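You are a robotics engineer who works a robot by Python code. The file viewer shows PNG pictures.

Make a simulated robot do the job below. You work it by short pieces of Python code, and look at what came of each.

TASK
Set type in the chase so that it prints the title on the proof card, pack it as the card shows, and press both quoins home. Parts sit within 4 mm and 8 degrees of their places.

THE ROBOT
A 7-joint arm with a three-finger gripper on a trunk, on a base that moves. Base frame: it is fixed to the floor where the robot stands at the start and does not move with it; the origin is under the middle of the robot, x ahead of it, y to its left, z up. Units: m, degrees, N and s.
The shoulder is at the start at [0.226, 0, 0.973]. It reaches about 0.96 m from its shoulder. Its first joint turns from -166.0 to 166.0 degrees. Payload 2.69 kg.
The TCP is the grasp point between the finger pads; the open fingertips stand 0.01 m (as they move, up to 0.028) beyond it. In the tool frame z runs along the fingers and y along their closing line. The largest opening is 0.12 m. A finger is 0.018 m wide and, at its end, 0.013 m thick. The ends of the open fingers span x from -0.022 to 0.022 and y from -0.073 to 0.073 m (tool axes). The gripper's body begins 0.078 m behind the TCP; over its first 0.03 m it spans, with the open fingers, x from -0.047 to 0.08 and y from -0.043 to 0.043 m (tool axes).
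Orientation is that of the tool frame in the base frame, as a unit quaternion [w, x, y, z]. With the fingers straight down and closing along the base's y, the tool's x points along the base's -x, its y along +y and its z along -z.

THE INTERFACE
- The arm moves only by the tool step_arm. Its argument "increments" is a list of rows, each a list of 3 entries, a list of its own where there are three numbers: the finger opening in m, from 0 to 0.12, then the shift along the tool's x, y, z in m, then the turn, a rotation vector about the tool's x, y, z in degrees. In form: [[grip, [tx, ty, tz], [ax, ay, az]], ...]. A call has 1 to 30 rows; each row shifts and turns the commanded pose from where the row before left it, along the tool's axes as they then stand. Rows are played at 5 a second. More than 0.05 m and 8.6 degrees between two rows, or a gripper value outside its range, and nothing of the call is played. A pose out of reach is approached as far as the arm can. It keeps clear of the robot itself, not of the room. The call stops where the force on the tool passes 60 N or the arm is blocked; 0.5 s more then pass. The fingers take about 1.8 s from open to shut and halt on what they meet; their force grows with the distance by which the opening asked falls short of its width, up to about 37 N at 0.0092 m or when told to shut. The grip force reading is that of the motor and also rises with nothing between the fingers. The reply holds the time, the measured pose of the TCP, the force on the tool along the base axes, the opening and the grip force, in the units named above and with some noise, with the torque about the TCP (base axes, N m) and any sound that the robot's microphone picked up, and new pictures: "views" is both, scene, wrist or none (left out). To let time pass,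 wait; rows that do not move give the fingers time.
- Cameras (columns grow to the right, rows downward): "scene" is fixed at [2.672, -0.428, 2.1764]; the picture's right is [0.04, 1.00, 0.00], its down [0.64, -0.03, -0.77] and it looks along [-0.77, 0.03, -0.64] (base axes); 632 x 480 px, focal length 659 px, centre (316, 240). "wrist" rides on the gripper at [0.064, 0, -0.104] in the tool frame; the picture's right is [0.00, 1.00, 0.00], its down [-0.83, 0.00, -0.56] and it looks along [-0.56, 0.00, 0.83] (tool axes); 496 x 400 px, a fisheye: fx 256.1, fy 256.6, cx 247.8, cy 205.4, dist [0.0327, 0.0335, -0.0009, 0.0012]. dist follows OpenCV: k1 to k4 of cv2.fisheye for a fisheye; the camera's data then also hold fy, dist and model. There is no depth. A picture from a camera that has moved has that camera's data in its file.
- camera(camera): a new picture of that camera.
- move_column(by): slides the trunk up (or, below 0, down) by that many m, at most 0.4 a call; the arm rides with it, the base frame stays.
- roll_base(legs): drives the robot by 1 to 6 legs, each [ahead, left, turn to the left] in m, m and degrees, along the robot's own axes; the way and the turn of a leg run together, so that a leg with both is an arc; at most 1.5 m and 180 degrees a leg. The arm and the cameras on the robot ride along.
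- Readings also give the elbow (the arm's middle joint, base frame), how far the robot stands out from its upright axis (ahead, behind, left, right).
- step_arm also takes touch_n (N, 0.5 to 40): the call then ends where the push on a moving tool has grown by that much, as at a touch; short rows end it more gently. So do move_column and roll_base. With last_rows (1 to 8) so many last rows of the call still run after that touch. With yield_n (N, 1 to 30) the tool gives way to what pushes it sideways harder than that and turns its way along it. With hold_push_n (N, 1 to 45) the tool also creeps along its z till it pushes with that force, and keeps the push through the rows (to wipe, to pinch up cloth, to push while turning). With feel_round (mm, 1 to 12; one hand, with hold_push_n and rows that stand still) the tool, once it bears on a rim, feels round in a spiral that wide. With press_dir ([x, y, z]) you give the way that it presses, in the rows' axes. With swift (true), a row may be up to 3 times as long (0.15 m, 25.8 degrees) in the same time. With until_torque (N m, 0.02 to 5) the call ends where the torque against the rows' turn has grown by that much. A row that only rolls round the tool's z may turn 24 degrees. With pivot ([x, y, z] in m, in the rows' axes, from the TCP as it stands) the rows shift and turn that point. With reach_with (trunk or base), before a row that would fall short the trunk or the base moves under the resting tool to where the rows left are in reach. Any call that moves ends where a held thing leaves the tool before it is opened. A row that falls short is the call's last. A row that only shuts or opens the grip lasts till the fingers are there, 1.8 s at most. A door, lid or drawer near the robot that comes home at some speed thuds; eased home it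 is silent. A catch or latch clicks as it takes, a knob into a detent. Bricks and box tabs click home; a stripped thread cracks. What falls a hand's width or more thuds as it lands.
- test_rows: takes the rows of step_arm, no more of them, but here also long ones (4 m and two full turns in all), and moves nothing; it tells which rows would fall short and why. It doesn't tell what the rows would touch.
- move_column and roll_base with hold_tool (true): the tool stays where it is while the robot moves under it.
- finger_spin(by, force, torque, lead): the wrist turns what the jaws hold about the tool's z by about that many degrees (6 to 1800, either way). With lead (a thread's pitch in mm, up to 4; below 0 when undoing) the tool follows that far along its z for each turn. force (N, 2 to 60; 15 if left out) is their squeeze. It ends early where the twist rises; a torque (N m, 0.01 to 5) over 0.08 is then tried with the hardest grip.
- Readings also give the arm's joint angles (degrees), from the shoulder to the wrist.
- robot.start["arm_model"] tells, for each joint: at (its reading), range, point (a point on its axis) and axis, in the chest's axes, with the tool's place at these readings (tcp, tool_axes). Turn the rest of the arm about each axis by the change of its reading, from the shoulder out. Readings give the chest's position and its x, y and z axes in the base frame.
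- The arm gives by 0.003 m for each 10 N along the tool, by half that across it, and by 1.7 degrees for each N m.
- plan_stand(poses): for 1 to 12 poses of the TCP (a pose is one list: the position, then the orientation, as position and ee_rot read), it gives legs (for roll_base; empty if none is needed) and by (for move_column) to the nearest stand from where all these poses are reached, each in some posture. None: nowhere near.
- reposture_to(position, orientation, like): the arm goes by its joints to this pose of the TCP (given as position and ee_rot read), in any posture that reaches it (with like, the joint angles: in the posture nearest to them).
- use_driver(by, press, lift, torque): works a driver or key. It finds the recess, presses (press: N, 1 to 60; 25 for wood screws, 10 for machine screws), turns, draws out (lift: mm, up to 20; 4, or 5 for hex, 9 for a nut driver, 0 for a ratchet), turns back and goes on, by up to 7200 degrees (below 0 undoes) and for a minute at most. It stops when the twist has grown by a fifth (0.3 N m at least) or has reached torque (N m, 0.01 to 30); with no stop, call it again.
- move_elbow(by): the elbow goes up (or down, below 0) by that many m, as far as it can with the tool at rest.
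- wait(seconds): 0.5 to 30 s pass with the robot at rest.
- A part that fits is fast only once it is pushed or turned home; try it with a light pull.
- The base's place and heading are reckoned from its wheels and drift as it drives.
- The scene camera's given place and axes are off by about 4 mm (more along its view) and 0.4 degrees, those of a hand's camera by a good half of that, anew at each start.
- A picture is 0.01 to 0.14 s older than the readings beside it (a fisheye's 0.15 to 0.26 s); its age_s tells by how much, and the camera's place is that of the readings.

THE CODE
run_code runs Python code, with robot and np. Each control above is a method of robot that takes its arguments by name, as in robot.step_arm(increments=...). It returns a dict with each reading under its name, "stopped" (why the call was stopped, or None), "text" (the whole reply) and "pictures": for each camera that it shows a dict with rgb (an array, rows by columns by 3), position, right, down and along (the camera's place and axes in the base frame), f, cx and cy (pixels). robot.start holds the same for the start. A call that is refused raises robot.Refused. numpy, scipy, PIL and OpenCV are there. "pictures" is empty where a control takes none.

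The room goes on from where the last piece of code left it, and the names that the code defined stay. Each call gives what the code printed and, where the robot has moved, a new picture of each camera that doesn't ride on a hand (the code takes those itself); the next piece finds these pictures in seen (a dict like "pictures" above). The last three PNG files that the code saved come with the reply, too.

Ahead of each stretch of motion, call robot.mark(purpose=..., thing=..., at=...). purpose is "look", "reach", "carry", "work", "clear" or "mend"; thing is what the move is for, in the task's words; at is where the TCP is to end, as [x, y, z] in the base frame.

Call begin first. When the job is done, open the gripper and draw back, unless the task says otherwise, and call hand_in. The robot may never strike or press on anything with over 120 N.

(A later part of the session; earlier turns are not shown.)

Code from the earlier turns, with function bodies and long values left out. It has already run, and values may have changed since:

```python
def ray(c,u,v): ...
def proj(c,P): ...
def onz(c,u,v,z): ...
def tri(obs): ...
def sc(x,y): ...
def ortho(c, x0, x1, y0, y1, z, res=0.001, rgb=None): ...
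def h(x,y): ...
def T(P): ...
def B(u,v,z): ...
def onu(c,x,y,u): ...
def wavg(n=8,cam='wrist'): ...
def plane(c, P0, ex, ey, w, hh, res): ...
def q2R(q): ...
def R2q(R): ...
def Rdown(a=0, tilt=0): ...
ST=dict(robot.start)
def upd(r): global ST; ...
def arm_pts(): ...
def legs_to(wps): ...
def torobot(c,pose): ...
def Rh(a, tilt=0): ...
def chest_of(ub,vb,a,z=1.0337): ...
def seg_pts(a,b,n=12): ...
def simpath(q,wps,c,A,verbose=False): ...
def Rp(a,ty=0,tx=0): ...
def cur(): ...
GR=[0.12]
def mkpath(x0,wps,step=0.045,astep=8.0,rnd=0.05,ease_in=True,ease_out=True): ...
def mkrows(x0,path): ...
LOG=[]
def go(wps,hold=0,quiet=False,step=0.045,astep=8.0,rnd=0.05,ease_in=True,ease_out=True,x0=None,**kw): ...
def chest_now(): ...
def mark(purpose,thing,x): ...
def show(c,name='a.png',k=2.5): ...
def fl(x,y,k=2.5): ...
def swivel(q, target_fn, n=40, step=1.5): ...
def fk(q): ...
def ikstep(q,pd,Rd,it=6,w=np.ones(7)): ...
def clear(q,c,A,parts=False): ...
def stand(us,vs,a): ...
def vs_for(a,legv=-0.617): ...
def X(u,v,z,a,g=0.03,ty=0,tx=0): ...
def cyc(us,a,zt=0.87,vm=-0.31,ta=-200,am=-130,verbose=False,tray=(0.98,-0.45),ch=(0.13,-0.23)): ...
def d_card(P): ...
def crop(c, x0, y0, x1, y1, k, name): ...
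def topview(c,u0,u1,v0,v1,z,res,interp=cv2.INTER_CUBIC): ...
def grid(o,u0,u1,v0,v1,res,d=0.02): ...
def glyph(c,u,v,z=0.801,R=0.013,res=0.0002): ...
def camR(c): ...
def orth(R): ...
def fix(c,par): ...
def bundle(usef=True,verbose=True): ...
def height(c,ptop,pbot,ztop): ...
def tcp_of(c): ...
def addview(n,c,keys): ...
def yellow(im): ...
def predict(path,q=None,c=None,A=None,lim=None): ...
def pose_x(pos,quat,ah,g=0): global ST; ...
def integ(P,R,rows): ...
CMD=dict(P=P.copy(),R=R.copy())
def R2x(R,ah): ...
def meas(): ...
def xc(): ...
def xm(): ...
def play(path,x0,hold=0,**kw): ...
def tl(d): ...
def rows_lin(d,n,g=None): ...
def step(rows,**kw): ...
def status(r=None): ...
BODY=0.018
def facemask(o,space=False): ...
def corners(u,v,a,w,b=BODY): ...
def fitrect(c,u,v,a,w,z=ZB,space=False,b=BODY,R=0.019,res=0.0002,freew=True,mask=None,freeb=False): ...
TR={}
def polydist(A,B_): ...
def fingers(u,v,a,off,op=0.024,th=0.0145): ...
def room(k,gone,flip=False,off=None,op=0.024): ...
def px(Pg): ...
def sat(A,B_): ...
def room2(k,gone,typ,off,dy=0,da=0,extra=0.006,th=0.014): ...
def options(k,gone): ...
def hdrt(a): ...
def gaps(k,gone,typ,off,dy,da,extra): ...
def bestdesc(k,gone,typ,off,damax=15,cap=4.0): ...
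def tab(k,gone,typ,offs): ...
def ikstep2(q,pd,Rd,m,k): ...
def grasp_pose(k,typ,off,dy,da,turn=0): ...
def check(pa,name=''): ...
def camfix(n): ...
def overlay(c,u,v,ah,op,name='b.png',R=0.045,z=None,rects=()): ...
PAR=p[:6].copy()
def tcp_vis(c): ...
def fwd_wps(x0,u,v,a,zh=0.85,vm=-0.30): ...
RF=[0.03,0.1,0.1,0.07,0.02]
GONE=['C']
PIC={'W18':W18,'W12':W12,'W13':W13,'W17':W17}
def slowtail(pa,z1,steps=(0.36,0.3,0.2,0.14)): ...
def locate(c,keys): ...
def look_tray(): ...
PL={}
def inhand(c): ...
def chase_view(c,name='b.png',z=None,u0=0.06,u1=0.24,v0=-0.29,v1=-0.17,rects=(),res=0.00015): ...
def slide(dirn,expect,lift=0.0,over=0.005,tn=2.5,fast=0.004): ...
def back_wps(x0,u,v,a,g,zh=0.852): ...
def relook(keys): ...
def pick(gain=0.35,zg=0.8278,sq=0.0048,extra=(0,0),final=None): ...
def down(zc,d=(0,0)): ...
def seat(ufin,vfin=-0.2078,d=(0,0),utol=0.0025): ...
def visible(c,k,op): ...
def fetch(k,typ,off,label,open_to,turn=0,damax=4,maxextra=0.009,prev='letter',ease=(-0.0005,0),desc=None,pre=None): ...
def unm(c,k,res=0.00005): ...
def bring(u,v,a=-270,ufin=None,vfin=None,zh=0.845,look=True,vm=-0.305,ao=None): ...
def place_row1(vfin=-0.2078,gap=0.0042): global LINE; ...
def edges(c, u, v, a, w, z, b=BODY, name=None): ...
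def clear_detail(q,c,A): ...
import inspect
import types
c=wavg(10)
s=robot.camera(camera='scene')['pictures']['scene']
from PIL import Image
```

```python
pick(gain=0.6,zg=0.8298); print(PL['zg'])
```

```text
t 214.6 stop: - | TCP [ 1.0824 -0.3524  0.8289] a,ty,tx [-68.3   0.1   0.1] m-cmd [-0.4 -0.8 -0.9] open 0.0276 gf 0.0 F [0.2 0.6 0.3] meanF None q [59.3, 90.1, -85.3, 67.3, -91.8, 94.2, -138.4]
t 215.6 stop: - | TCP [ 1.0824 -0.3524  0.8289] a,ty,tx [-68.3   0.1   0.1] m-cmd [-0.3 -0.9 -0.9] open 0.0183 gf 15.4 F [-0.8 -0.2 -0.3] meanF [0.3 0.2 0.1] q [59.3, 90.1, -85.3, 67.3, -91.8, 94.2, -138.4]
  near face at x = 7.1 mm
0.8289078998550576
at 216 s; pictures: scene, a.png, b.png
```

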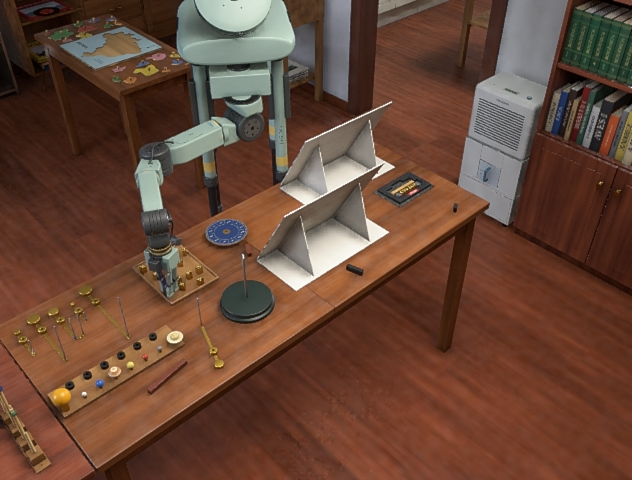

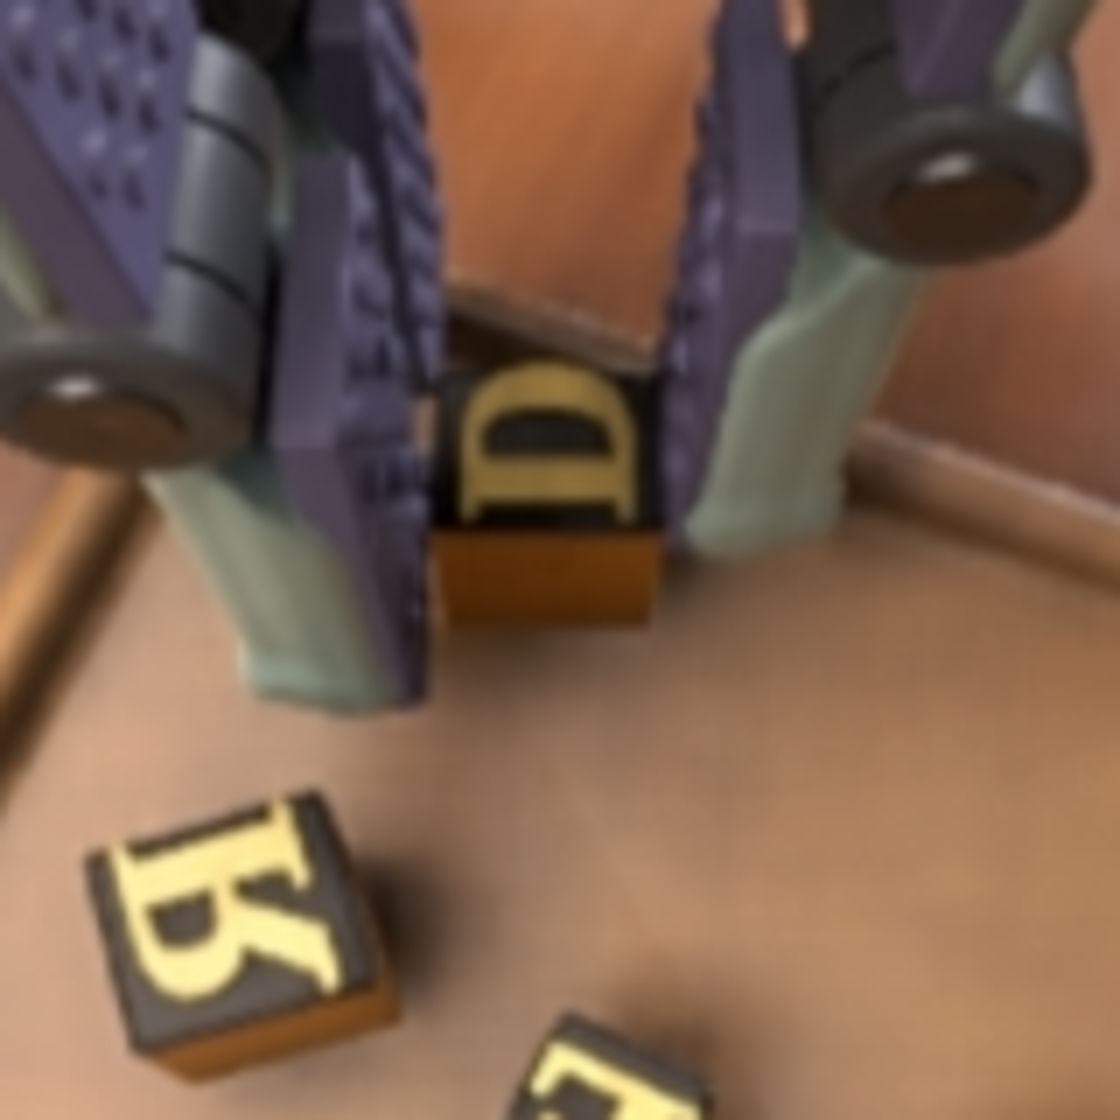

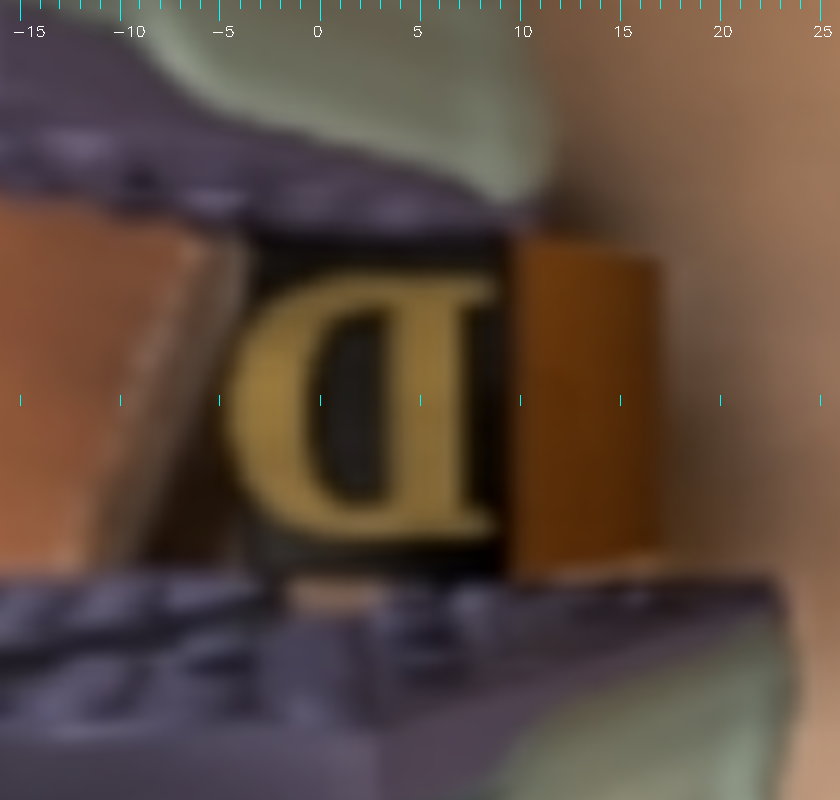

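```python
PL['xr']=0.0096
uf=0.2109-0.0099-0.0003
ok=bring(uf-0.0042,-0.2435,ufin=uf,vfin=-0.241,look=True)
```

```text
rows 40 end q [ -27.  112. -107.   95.  -69.   73.  171.] arm 0.075 hand 0.050 leg 0.044 err 0.0001 j7 -139.0 172.0
t 223.9 stop: - | TCP [ 0.1978 -0.2434  0.8457] a,ty,tx [-270.1   -0.1    0.1] m-cmd [1.3 0.1 0.7] open 0.0183 gf 15.0 F [0.3 0.2 2.2] meanF None q [-26.3, 109.8, -102.2, 95.0, -70.8, 77.0, 172.4]
at 224 s; pictures: scene, a.png, b.png
```

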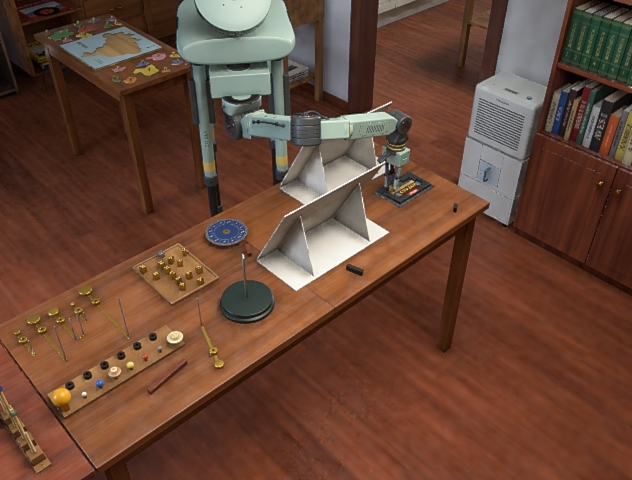

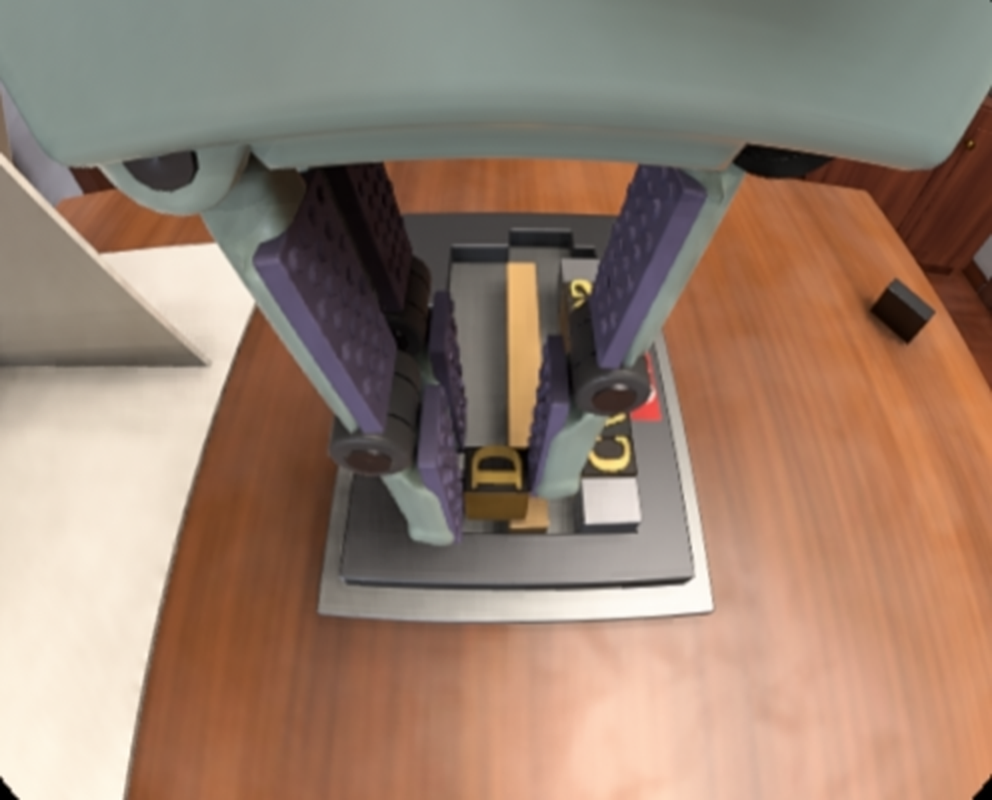

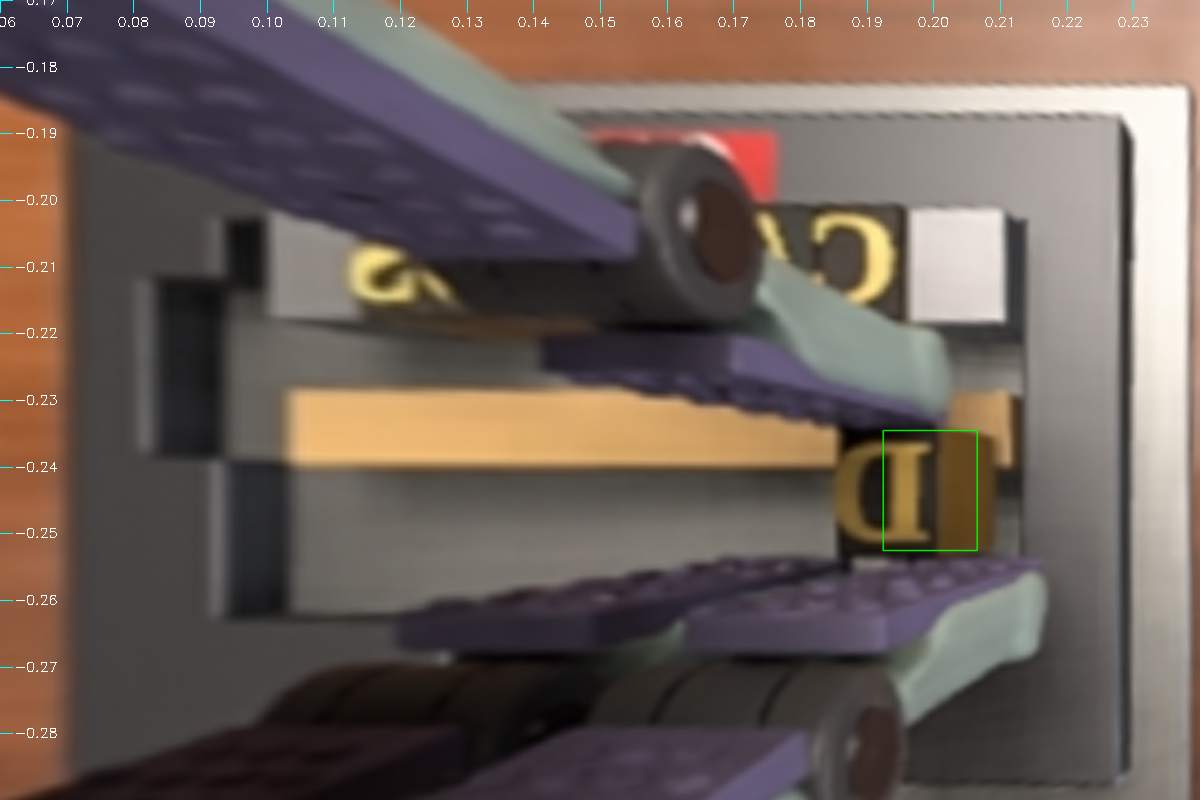

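```python
c=wavg(24); PIC['over_D']=c
f=crop(c,215,105,335,285,6,'a.png')
chase_view(c,'b.png',z=0.8015)
chase_view(PIC['reglet_home'],'c.png',z=0.8015)
print(T(fix(c,PAR)['position']))
for q_,pa_,st_ in LOG[-4:-2]: print(pa_[:6].round(4))
print(ST['text'][-900:])
```

```text
[ 0.2573 -0.244   0.9483]
[[   0.145    -0.1926    0.8396 -270.        0.        0.        0.075 ]
 [   0.1563   -0.2001    0.8795 -269.4133    0.        0.        0.0712]
 [   0.1897   -0.222     0.8981 -267.688     0.        0.        0.0602]
 [   0.2236   -0.2443    0.9156 -265.9365    0.        0.        0.049 ]
 [   0.2585   -0.2655    0.9322 -264.0586    0.        0.        0.0384]
 [   0.298    -0.2812    0.9439 -261.6048    0.        0.        0.0309]]
[[   0.7752   -0.3202    0.925  -161.7203    0.        0.        0.027 ]
 [   0.7993   -0.3222    0.9227 -153.8706    0.        0.        0.027 ]
 [   0.8233   -0.3241    0.9203 -146.021     0.        0.        0.027 ]
 [   0.8474   -0.326     0.918  -138.1714    0.        0.        0.027 ]
 [   0.8714   -0.3279    0.9156 -130.3217    0.        0.        0.027 ]
 [   0.8955   -0.3298    0.9133 -122.4721    0.        0.        0.027 ]]
time_s: 223.9
position: [0.7314, -0.0404, 0.8448]
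ee_rot: [-0.001, 0.908, -0.42, 0.002]
wrist_force: [0.3, -0.1, 2.2]
ft_torque: [0.02, -0.01, 0.02]
opening: 0.0183
grasp_force: 15.0
joint angles: [-26.3, 109.8, -102.2, 95.0, -70.8, 77.0, 172.4]
elbow: [0.8958, -0.3548, 1.1523]
joints allow a turn about the tool's z of: [0.0, -340.0]
trunk travel left (down, up): [-0.614, 0.0]
robot x, y, heading: [0.3988, -0.5882, 6.0]
stands out: [0.593, 0.306, 0.561, 0.306]
chest position: [0.5231, -0.5773, 1.0359]
chest axes: [[0.995, 0.0997, 0.0001], [-0.0997, 0.995, 0.0002], [0.0, -0.0002, 1.0]]
at 224 s; pictures: a.png, b.png, c.png
```

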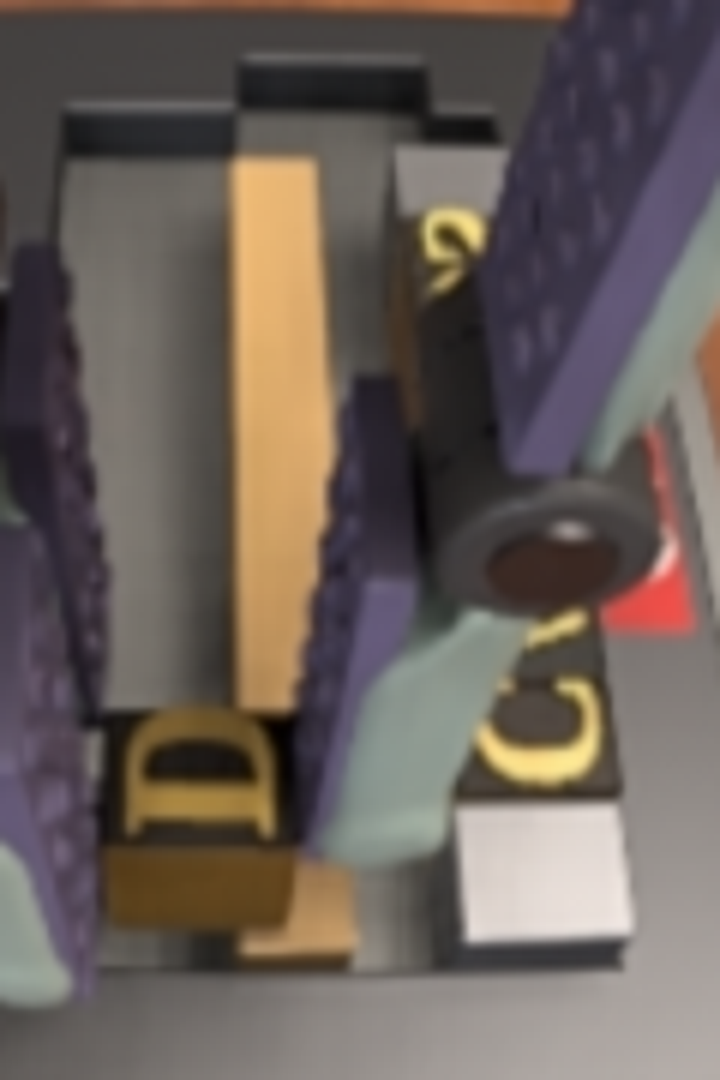

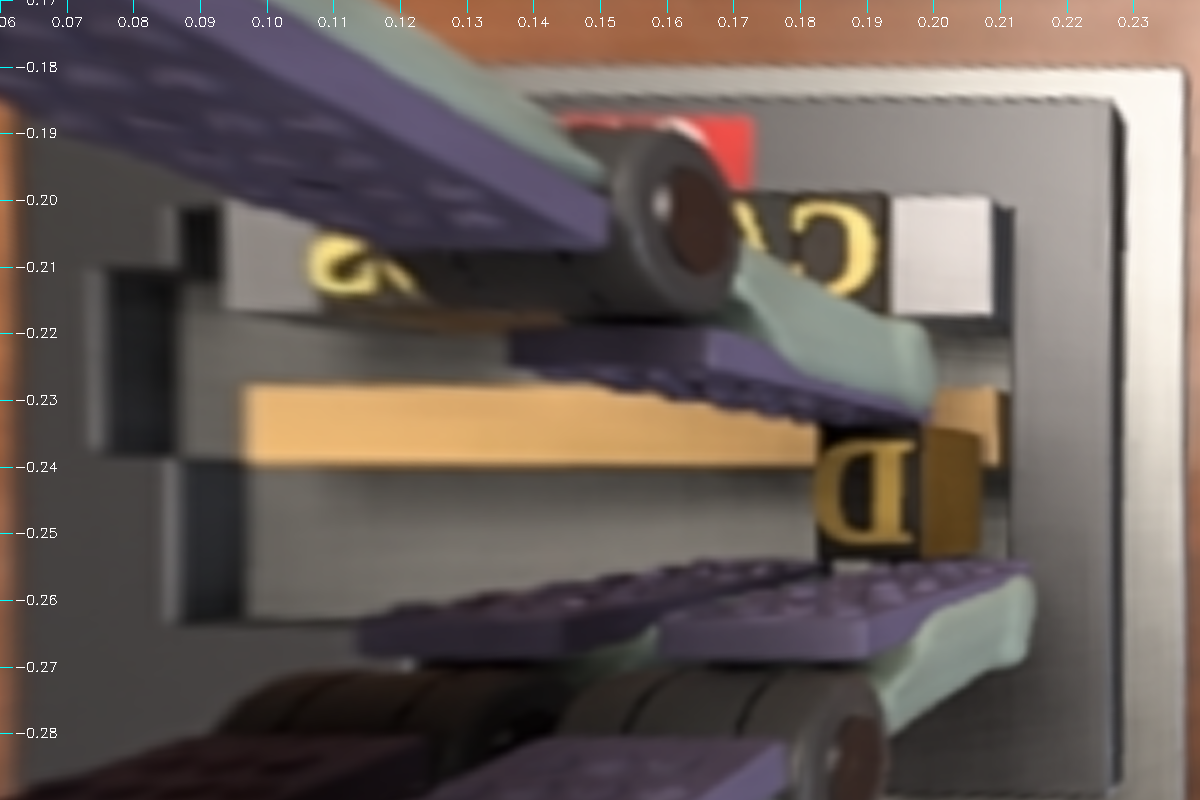

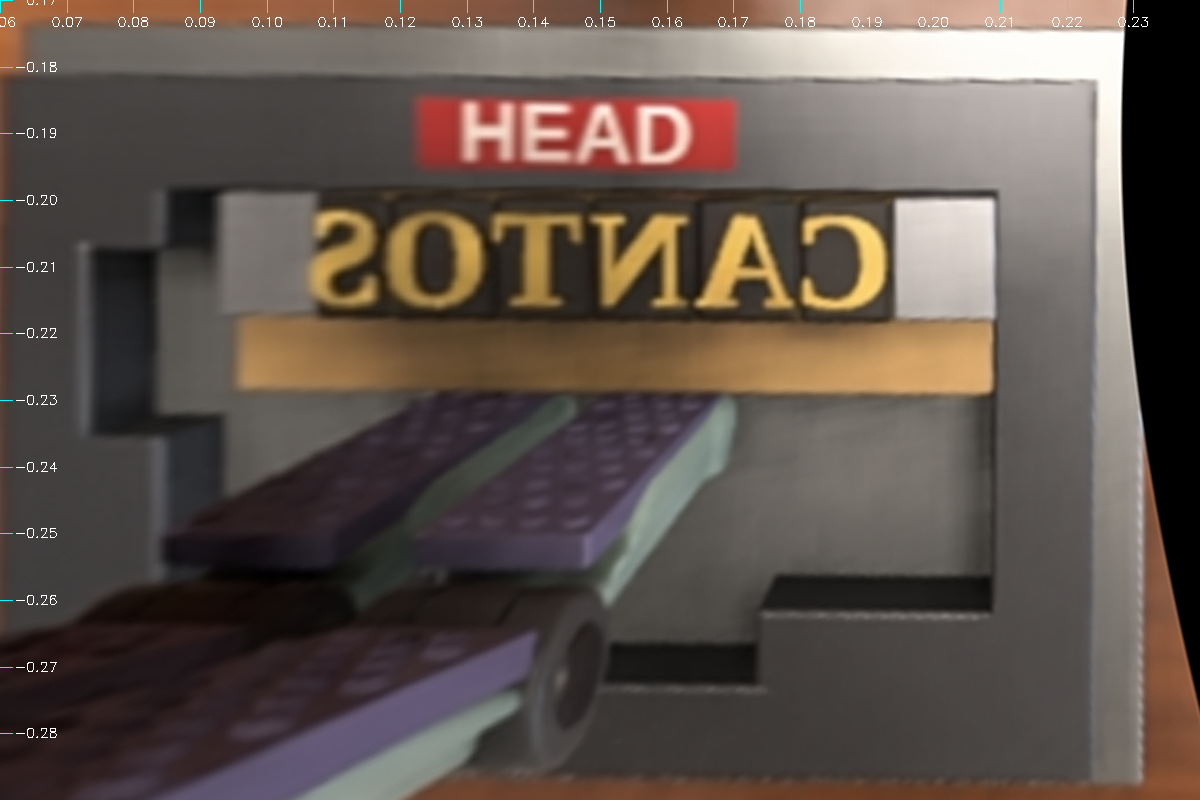

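```python
x0=xc(); g=x0[6]
pa=mkpath(x0,[X(0.182,-0.2545,0.848,-270,g),X(0.154,-0.256,0.847,-270,g),X(0.152,-0.256,0.842,-270,g)],step=0.015,rnd=0.008)
check(pa)
mark('mend','reglet',X(0.152,-0.239,0.832,0))
r=play(pa,x0); status(r)
r=step(rows_lin([0,0,0.832-CMD['P'][2]],4),touch_n=2.5); status(r)
if r['stopped'] is None:
    r=slide([0,1,0],-0.2388-CMD['P'][1],over=0.004)
c=wavg(12); PIC['mend_reglet']=c; chase_view(c,'a.png',z=0.8015); show(c,'b.png',2)
```

```text
rows 5 end q [ -35.  114. -110.   90.  -64.   72.  172.] arm 0.070 hand 0.089 leg 0.076 err 0.0000 j7 172.0 172.0
t 225.4 stop: - | TCP [ 0.154  -0.2537  0.8406] a,ty,tx [-270.1    0.2    0.3] m-cmd [ 2.   2.3 -1.4] open 0.0183 gf 14.9 F [-0.5 -0.6 -0.6] meanF None q [-34.5, 113.7, -109.0, 90.8, -65.5, 72.2, 172.8]
t 226.6 stop: - | TCP [ 0.1531 -0.2559  0.832 ] a,ty,tx [-270.1    0.1    0.2] m-cmd [1.1 0.1 0. ] open 0.0183 gf 15.2 F [ 0.3  0.2 -0.5] meanF None q [-35.1, 114.0, -110.6, 90.9, -65.0, 70.7, 172.8]
t 229.1 stop: stopped in row 10: the force on the tool changed by as much  | TCP [ 0.1526 -0.2376  0.8325] a,ty,tx [-270.     0.2    0.2] m-cmd [0.6 0.  0.5] open 0.0183 gf 15.4 F [-0.6 -1.  -0.1] meanF None q [-35.7, 112.9, -111.0, 87.3, -64.9, 71.7, 170.0]
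at 229 s; pictures: scene, a.png, b.png
```

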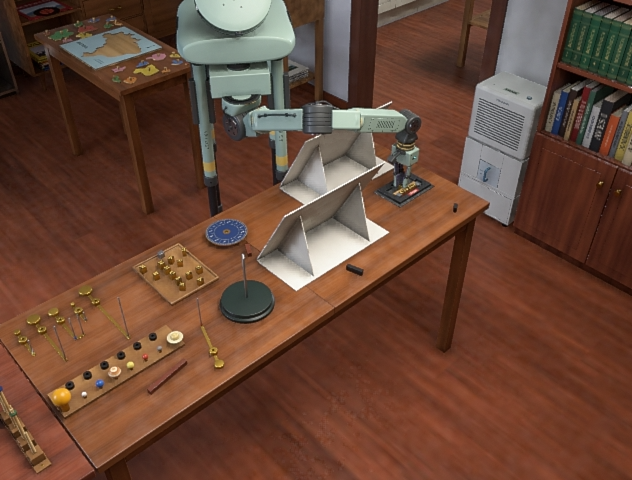

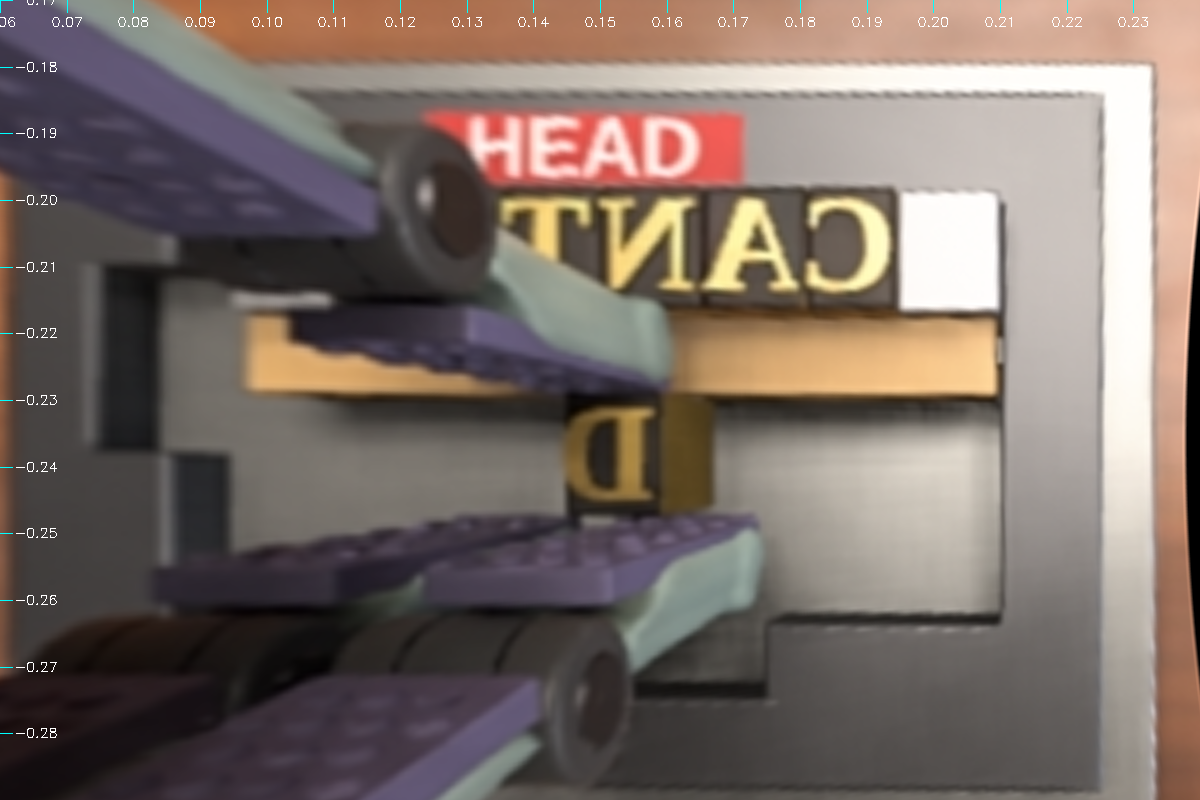

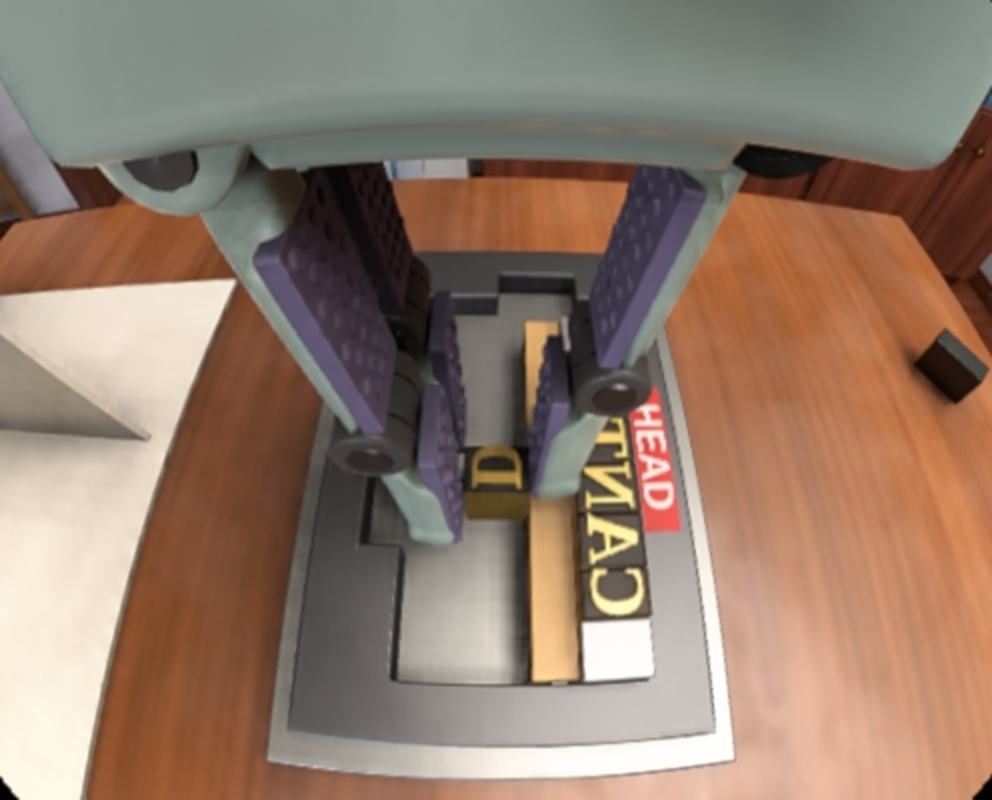

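```python
mark('carry','letter D',X(0.2007,-0.2398,0.8295,0))
rows=rows_lin([0.002,-0.0025,0],1)+rows_lin([0.1965-CMD['P'][0]-0.002,0,0],8)+rows_lin([0.0084,0,0],7)
r=step(rows,touch_n=2.5); status(r)
r=step(rows_lin([-0.0003,0,-0.0012],1)+rows_lin([0,0,-0.0048],4),touch_n=2.5); status(r)
c=wavg(12); PIC['seated_D']=c; chase_view(c,'a.png'); show(c,'b.png',2)
```

```text
t 232.7 stop: stopped in row 15: the force on the tool changed by as much  | TCP [ 0.2006 -0.2393  0.8318] a,ty,tx [-270.1    0.2    0.3] m-cmd [ 0.   0.8 -0.2] open 0.0183 gf 15.1 F [-0.2 -0.1  0.2] meanF None q [-28.1, 115.2, -110.1, 95.2, -65.2, 69.4, 169.8]
t 234.0 stop: stopped in row 4: the force on the tool changed by as much a | TCP [ 0.2001 -0.2393  0.8305] a,ty,tx [-270.1    0.1    0.2] m-cmd [-0.3  0.8  0. ] open 0.0183 gf 15.4 F [-0.5 -0.1 -0.4] meanF None q [-28.2, 115.1, -110.3, 95.3, -65.4, 69.2, 169.9]
at 234 s; pictures: scene, a.png, b.png
```

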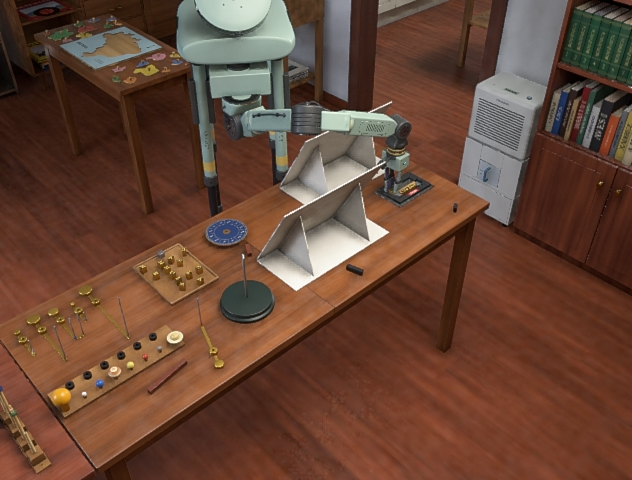

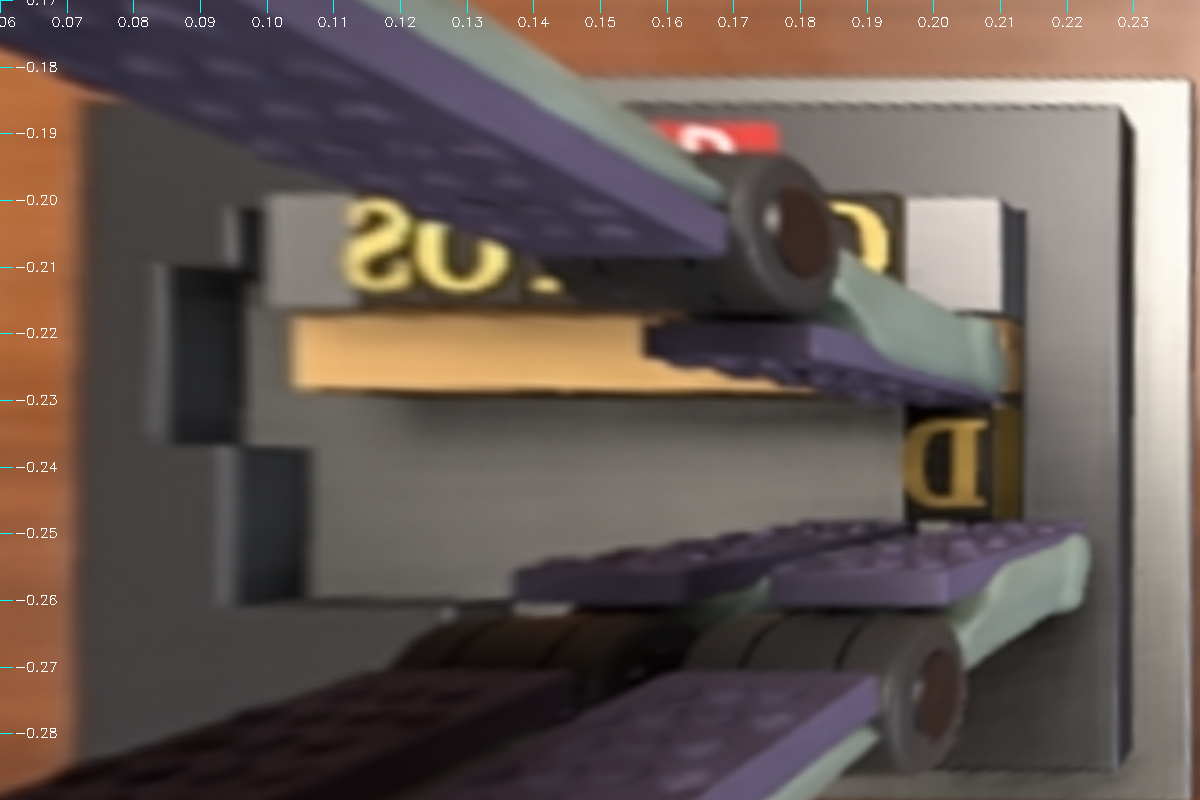

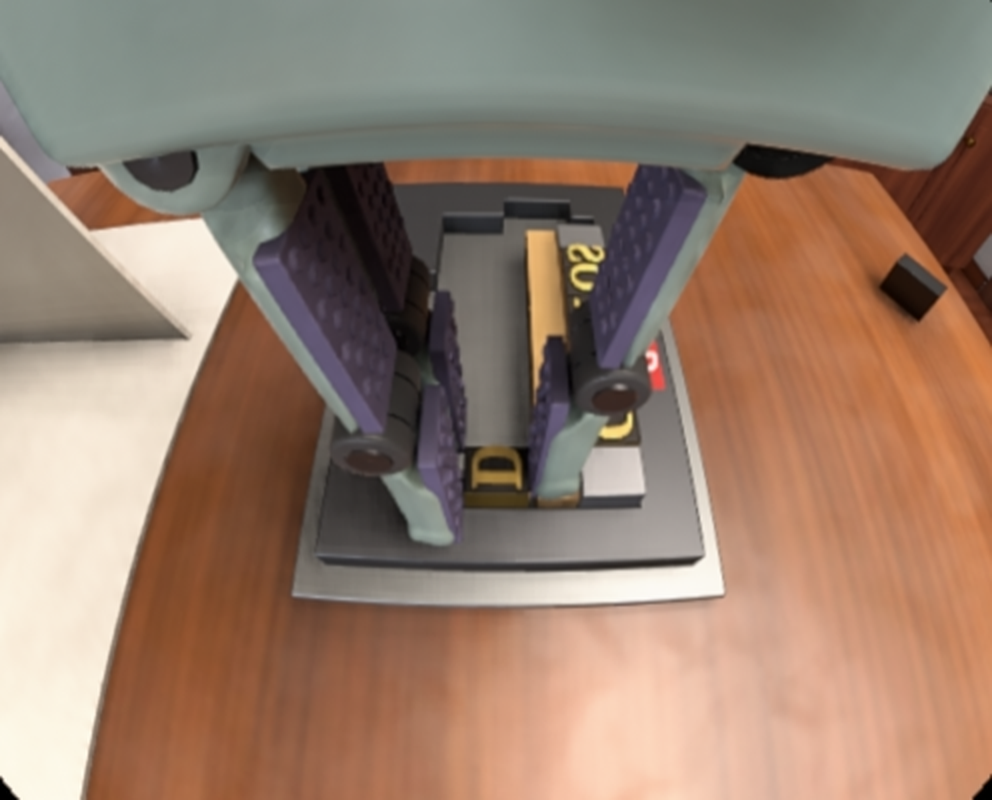

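```python
def fetch2(k,typ,off,label,open_to,turn=0,damax=4,maxextra=0.009,prev='letter',ease=(0,-0.0004,0.0004),desc=None,dry=False):
    b=bestdesc(k,GONE,typ,off,damax) if desc is None else (0,*desc,gaps(k,GONE,typ,off,*desc)[:3]); size=BODY if typ%2==0 else TR[k][3]
    extra=b[3]; dy=b[1]
    if desc is None and gaps(k,GONE,typ,off,0,0,maxextra)[0][0]>3: extra=maxextra; dy=0; b=(b[0],0,0,extra,gaps(k,GONE,typ,off,0,0,maxextra)[:3])
    u,v,a=grasp_pose(k,typ,off,dy,b[2],turn); op=size+extra; print(k,'gaps',[(float(x[0]),x[1],x[2]) for x in b[4]],'pose',round(u,4),round(v,4),round(a,1),'op',round(op,4))
    x0=xc(); x0[6]=open_to; x0[:3]+=ease
    lift=[x0+np.r_[0,0,dz,0,0,0,0] for dz in(0.003,0.009)]
    pa=np.vstack([lift,slowtail(mkpath(lift[-1],back_wps(x0,u+0.001,v+0.0012,a,op,0.858),rnd=[0.02,0.07,0.12,0.04]),0.8435)])
    PL.update(k=k,typ=typ,off=off,u=u,v=v,a=a,op=op,label=label)
    if not check(pa): print('NOT OK'); return
    if dry: return
    mark('clear',prev,X(x0[0],x0[1],0.875,0)); r=step((rows_lin(ease,1) if any(ease) else [])+[[open_to,[0,0,0],[0,0,0]]]); status(r)
    PIC['rel_before_'+k]=c=wavg(8); crop(c,150,170,350,370,4,'b.png')
    mark('reach',label,X(u,v,0.8298,0)); r=play(pa,xc(),hold=2); status(r)
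    look_tray()
LINE2=0.2106-0.0141
fetch2('A1',0,0.0015,'letter A',0.0210,prev='letter D')
```

```text
A1 gaps [(4.5, 'A1', 0), (4.5, 'A1', 1), (4.5, 'A1', 2)] pose 0.9847 -0.3299 -162.4 op 0.027
 rows 27 end q [ 62.  87. -81.  87. -93.  99. -28.] arm 0.084 hand 0.053 leg 0.050 err 0.0000 j7 -28.0 170.0
t 234.7 stop: - | TCP [ 0.2005 -0.2403  0.8307] a,ty,tx [-270.1    0.1    0.2] m-cmd [ 0.1  0.2 -0.2] open 0.0204 gf 0.1 F [-0.2  1.3 -0.5] meanF None q [-28.2, 115.2, -110.2, 95.3, -65.3, 69.4, 169.8]
t 240.6 stop: - | TCP [ 0.9856 -0.3291  0.8446] a,ty,tx [-162.4   -0.3   -0.1] m-cmd [-0.2 -0.4  1.1] open 0.0271 gf 0.0 F [-0.6  0.2  0.1] meanF [-0.   0.3 -0.1] q [62.4, 91.1, -85.1, 87.0, -89.0, 94.6, -27.6]
  located by [('A1', 0.1), ('P', 0.1)] shift [-1.6 -0.4 -0.2]
  tip [ 0.9835 -0.3298  0.8168] a -162.3 wanted-tip mm [ 1.2 -0. ] wanted-cmd [-1.  -1.2] target fit-map [ 0.  -0.8] -1.4
  gaps now [(3.4, 'A1', 1), (3.4, 'A1', 2), (5.7, 'A1', 0), (9.3, 'R1', 2)]
at 241 s; pictures: scene, b.png, a.png
```

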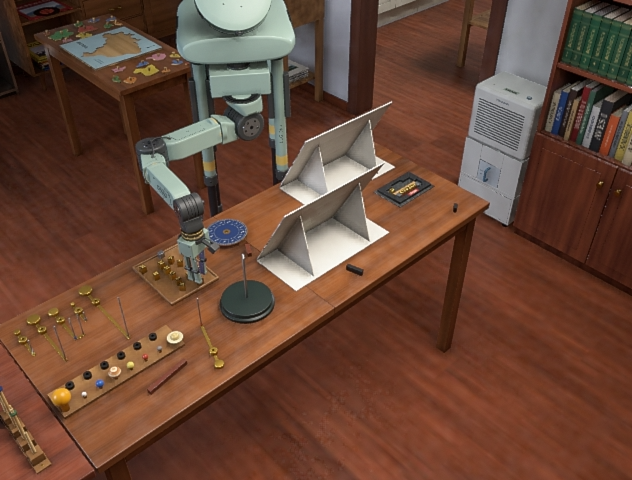

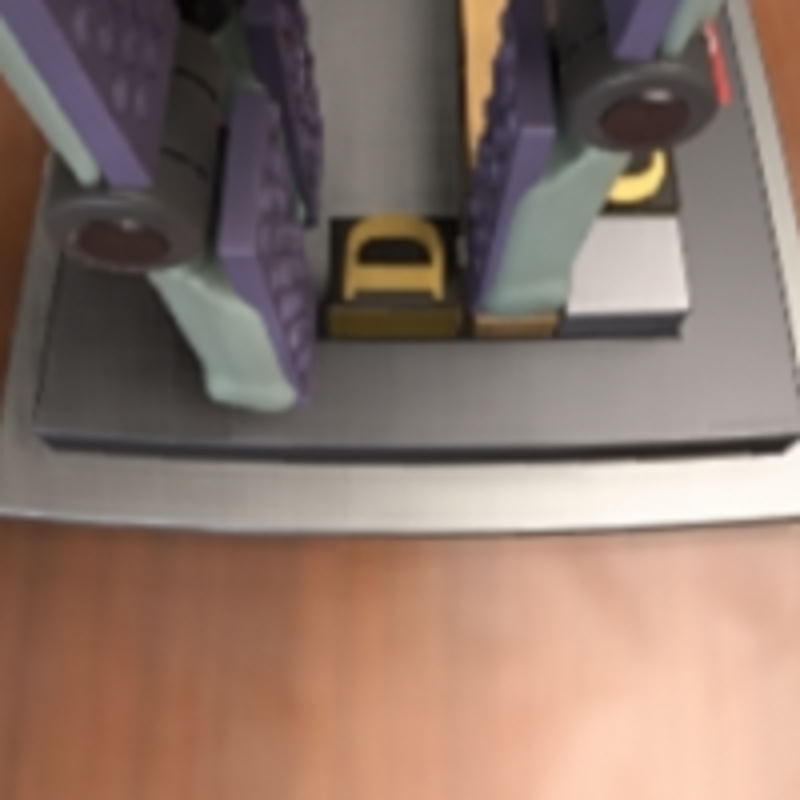

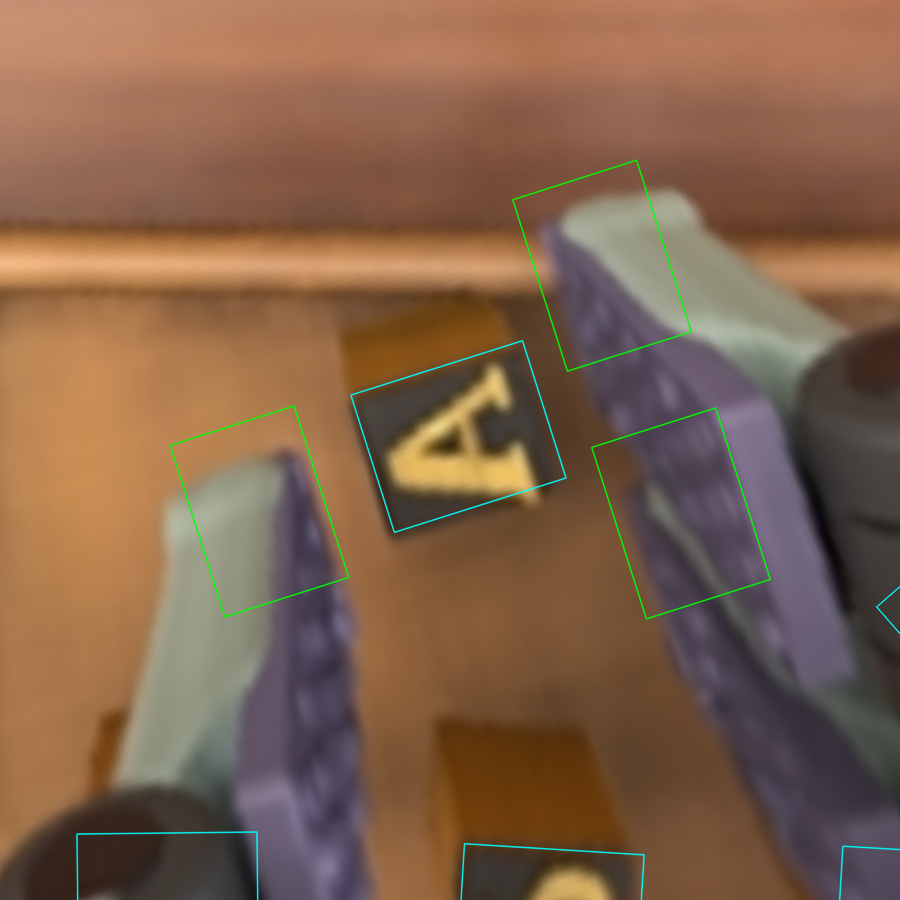

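```python
pick(gain=0.6,zg=0.8293,extra=(0,-0.0003)); print(PL['zg'])
```

```text
t 242.5 stop: - | TCP [ 0.9866 -0.3275  0.8291] a,ty,tx [-162.4   -0.4   -0.1] m-cmd [ 0.1  1.5 -0.2] open 0.0271 gf 0.0 F [-0.2  0.7 -0.8] meanF None q [62.3, 90.0, -86.2, 87.0, -90.0, 93.5, -27.7]
t 243.4 stop: - | TCP [ 0.9866 -0.3275  0.829 ] a,ty,tx [-162.4   -0.4   -0.1] m-cmd [ 0.1  1.5 -0.3] open 0.0181 gf 16.7 F [ 0.5 -0.6  0.2] meanF [ 0. -0. -0.] q [62.3, 90.0, -86.2, 87.0, -90.1, 93.4, -27.7]
  near face at x = 7.2 mm
0.8289722564497783
at 243 s; pictures: scene, a.png, b.png
```

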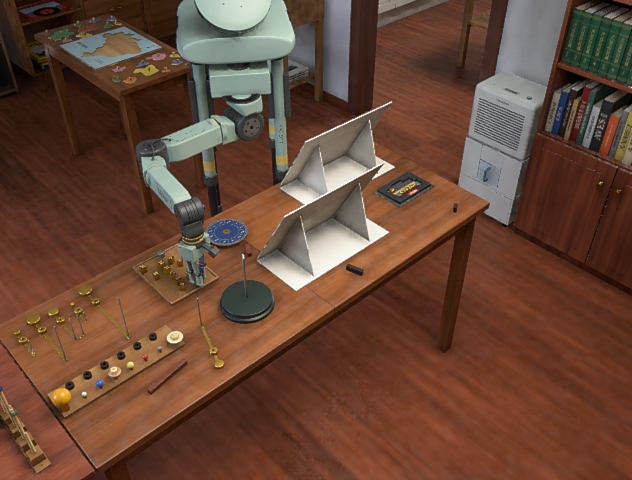

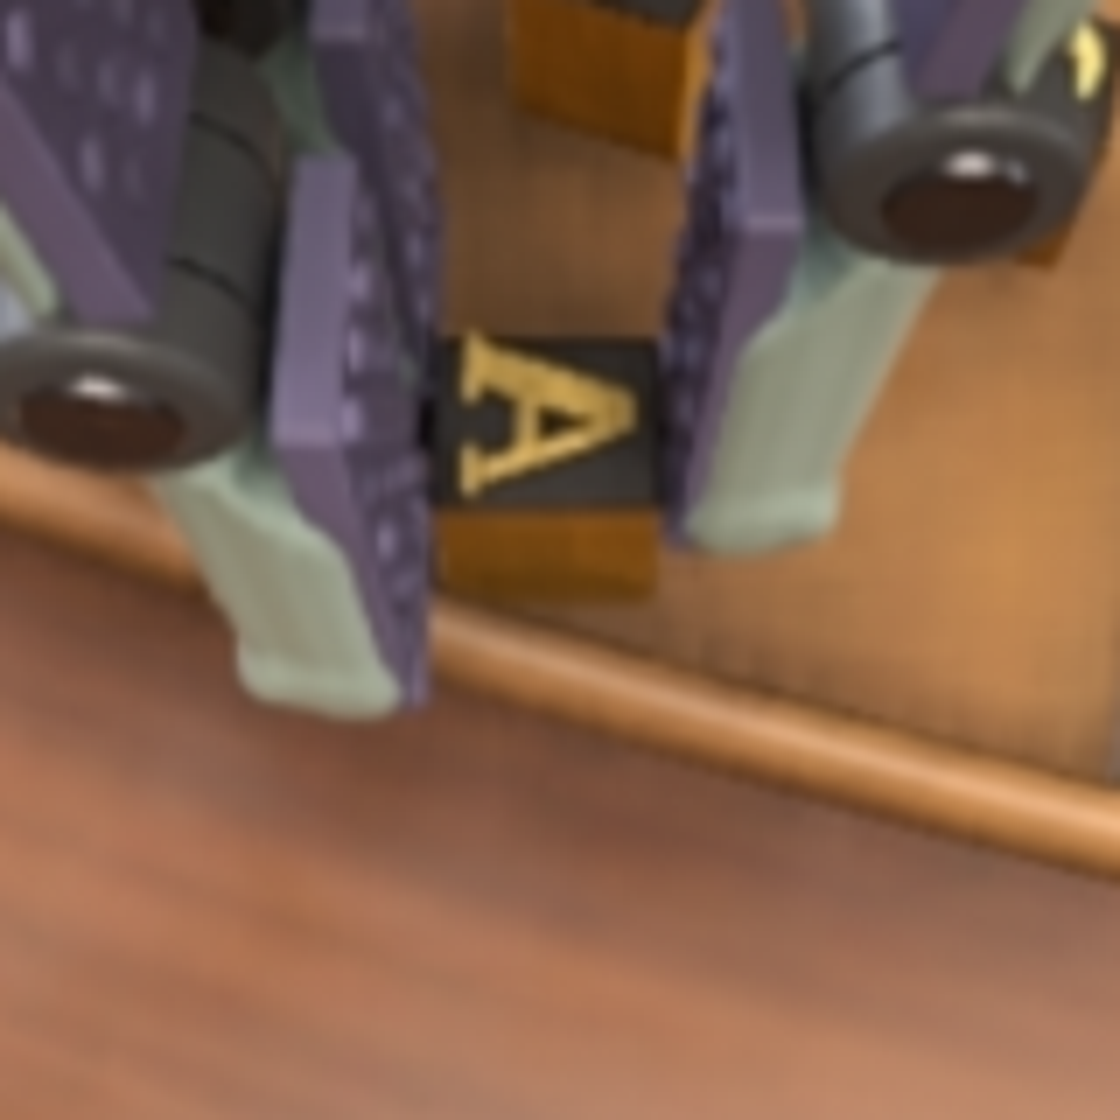

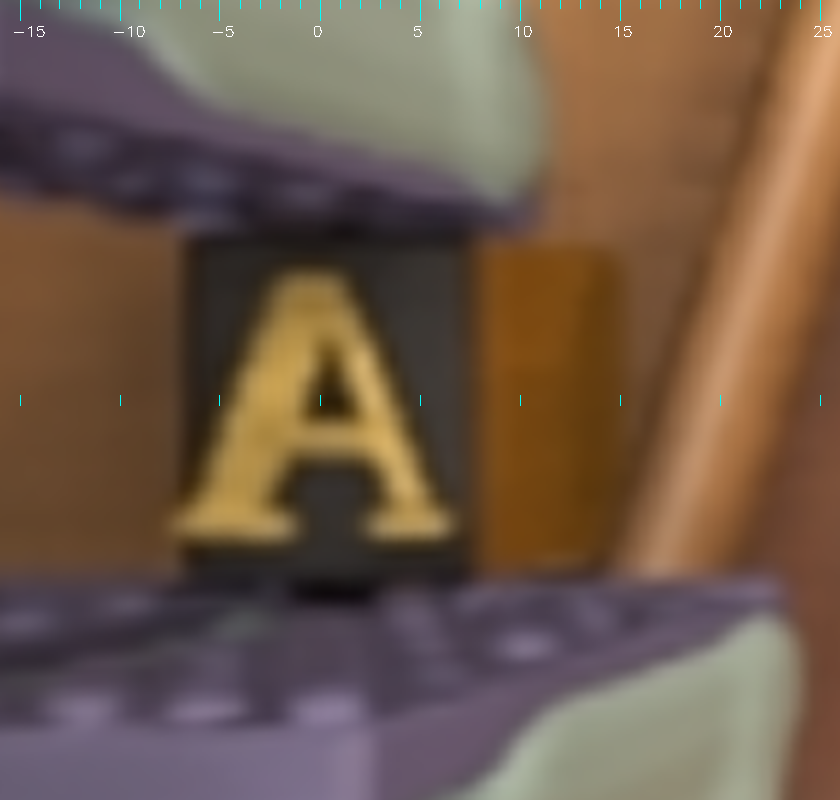

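```python
def place_row2(gap=0.0042,vfin=-0.2378):
    global LINE2
    xr=PL['xr']+0.0003; w=TR[PL['k']][3]
    if not(0.0165<ST['opening']<0.0192 and 0.006<xr<0.0145): print('CHECK GRIP'); return
    uf=LINE2-max(xr,0.009)-0.0005
    if not bring(uf-gap,-0.2432,ufin=uf,vfin=vfin,look=False): return
    c=wavg(12); PIC['over_'+PL['k']]=c; chase_view(c,'b.png',rects=[(CMD['P'][0]+xr-w/2,CMD['P'][1],0,w)])
    PL['uf']=uf
def seat2(vfin=-0.2378,d=(0,0),utol=0.003):
    global LINE2
    uf=PL['uf']; xr=PL['xr']+0.0003; w=TR[PL['k']][3]
    r=down(PL['zg']+0.0012,d); status(r); zc=CMD['P'][2]
    if r['stopped'] is None or abs(zc-PL['zg']-0.0012)>0.0024: print('UNEXPECTED HEIGHT',zc-PL['zg'])
    else:
        r=slide([1,0,0],uf-CMD['P'][0],lift=0.0007); print('   u off by %.1f mm'%((CMD['P'][0]-uf)*1e3))
        if r['stopped'] is None or abs(CMD['P'][0]-uf)>utol: print('UNEXPECTED U')
        else:
            r=slide([0,1,0],vfin-CMD['P'][1],over=0.004); print('   v off by %.1f mm'%((CMD['P'][1]-vfin)*1e3))
            LINE2=LINE2-w-0.0001; print('LINE2',LINE2,'by touch',CMD['P'][0]+max(xr,0.009)+0.0005-w)
    c=wavg(12); PIC['seated_'+PL['k']]=c; chase_view(c,'a.png'); print('arm clear',round(clear(np.array(ST['joint angles']),*chest_now(),True)[0],3))
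PL['xr']=0.0077
place_row2()
```

```text
rows 29 end q [ -30.  111. -108.   93.  -69.   73.  171.] arm 0.070 hand 0.051 leg 0.047 err 0.0001 j7 -28.0 172.0
t 249.2 stop: - | TCP [ 0.1812 -0.243   0.845 ] a,ty,tx [-269.9   -0.     0.3] m-cmd [-1.6  0.2  0. ] open 0.0181 gf 16.8 F [-0.2  0.2 -0.8] meanF None q [-28.9, 109.6, -102.7, 92.7, -70.8, 77.0, 172.5]
at 249 s; pictures: scene, b.png
```

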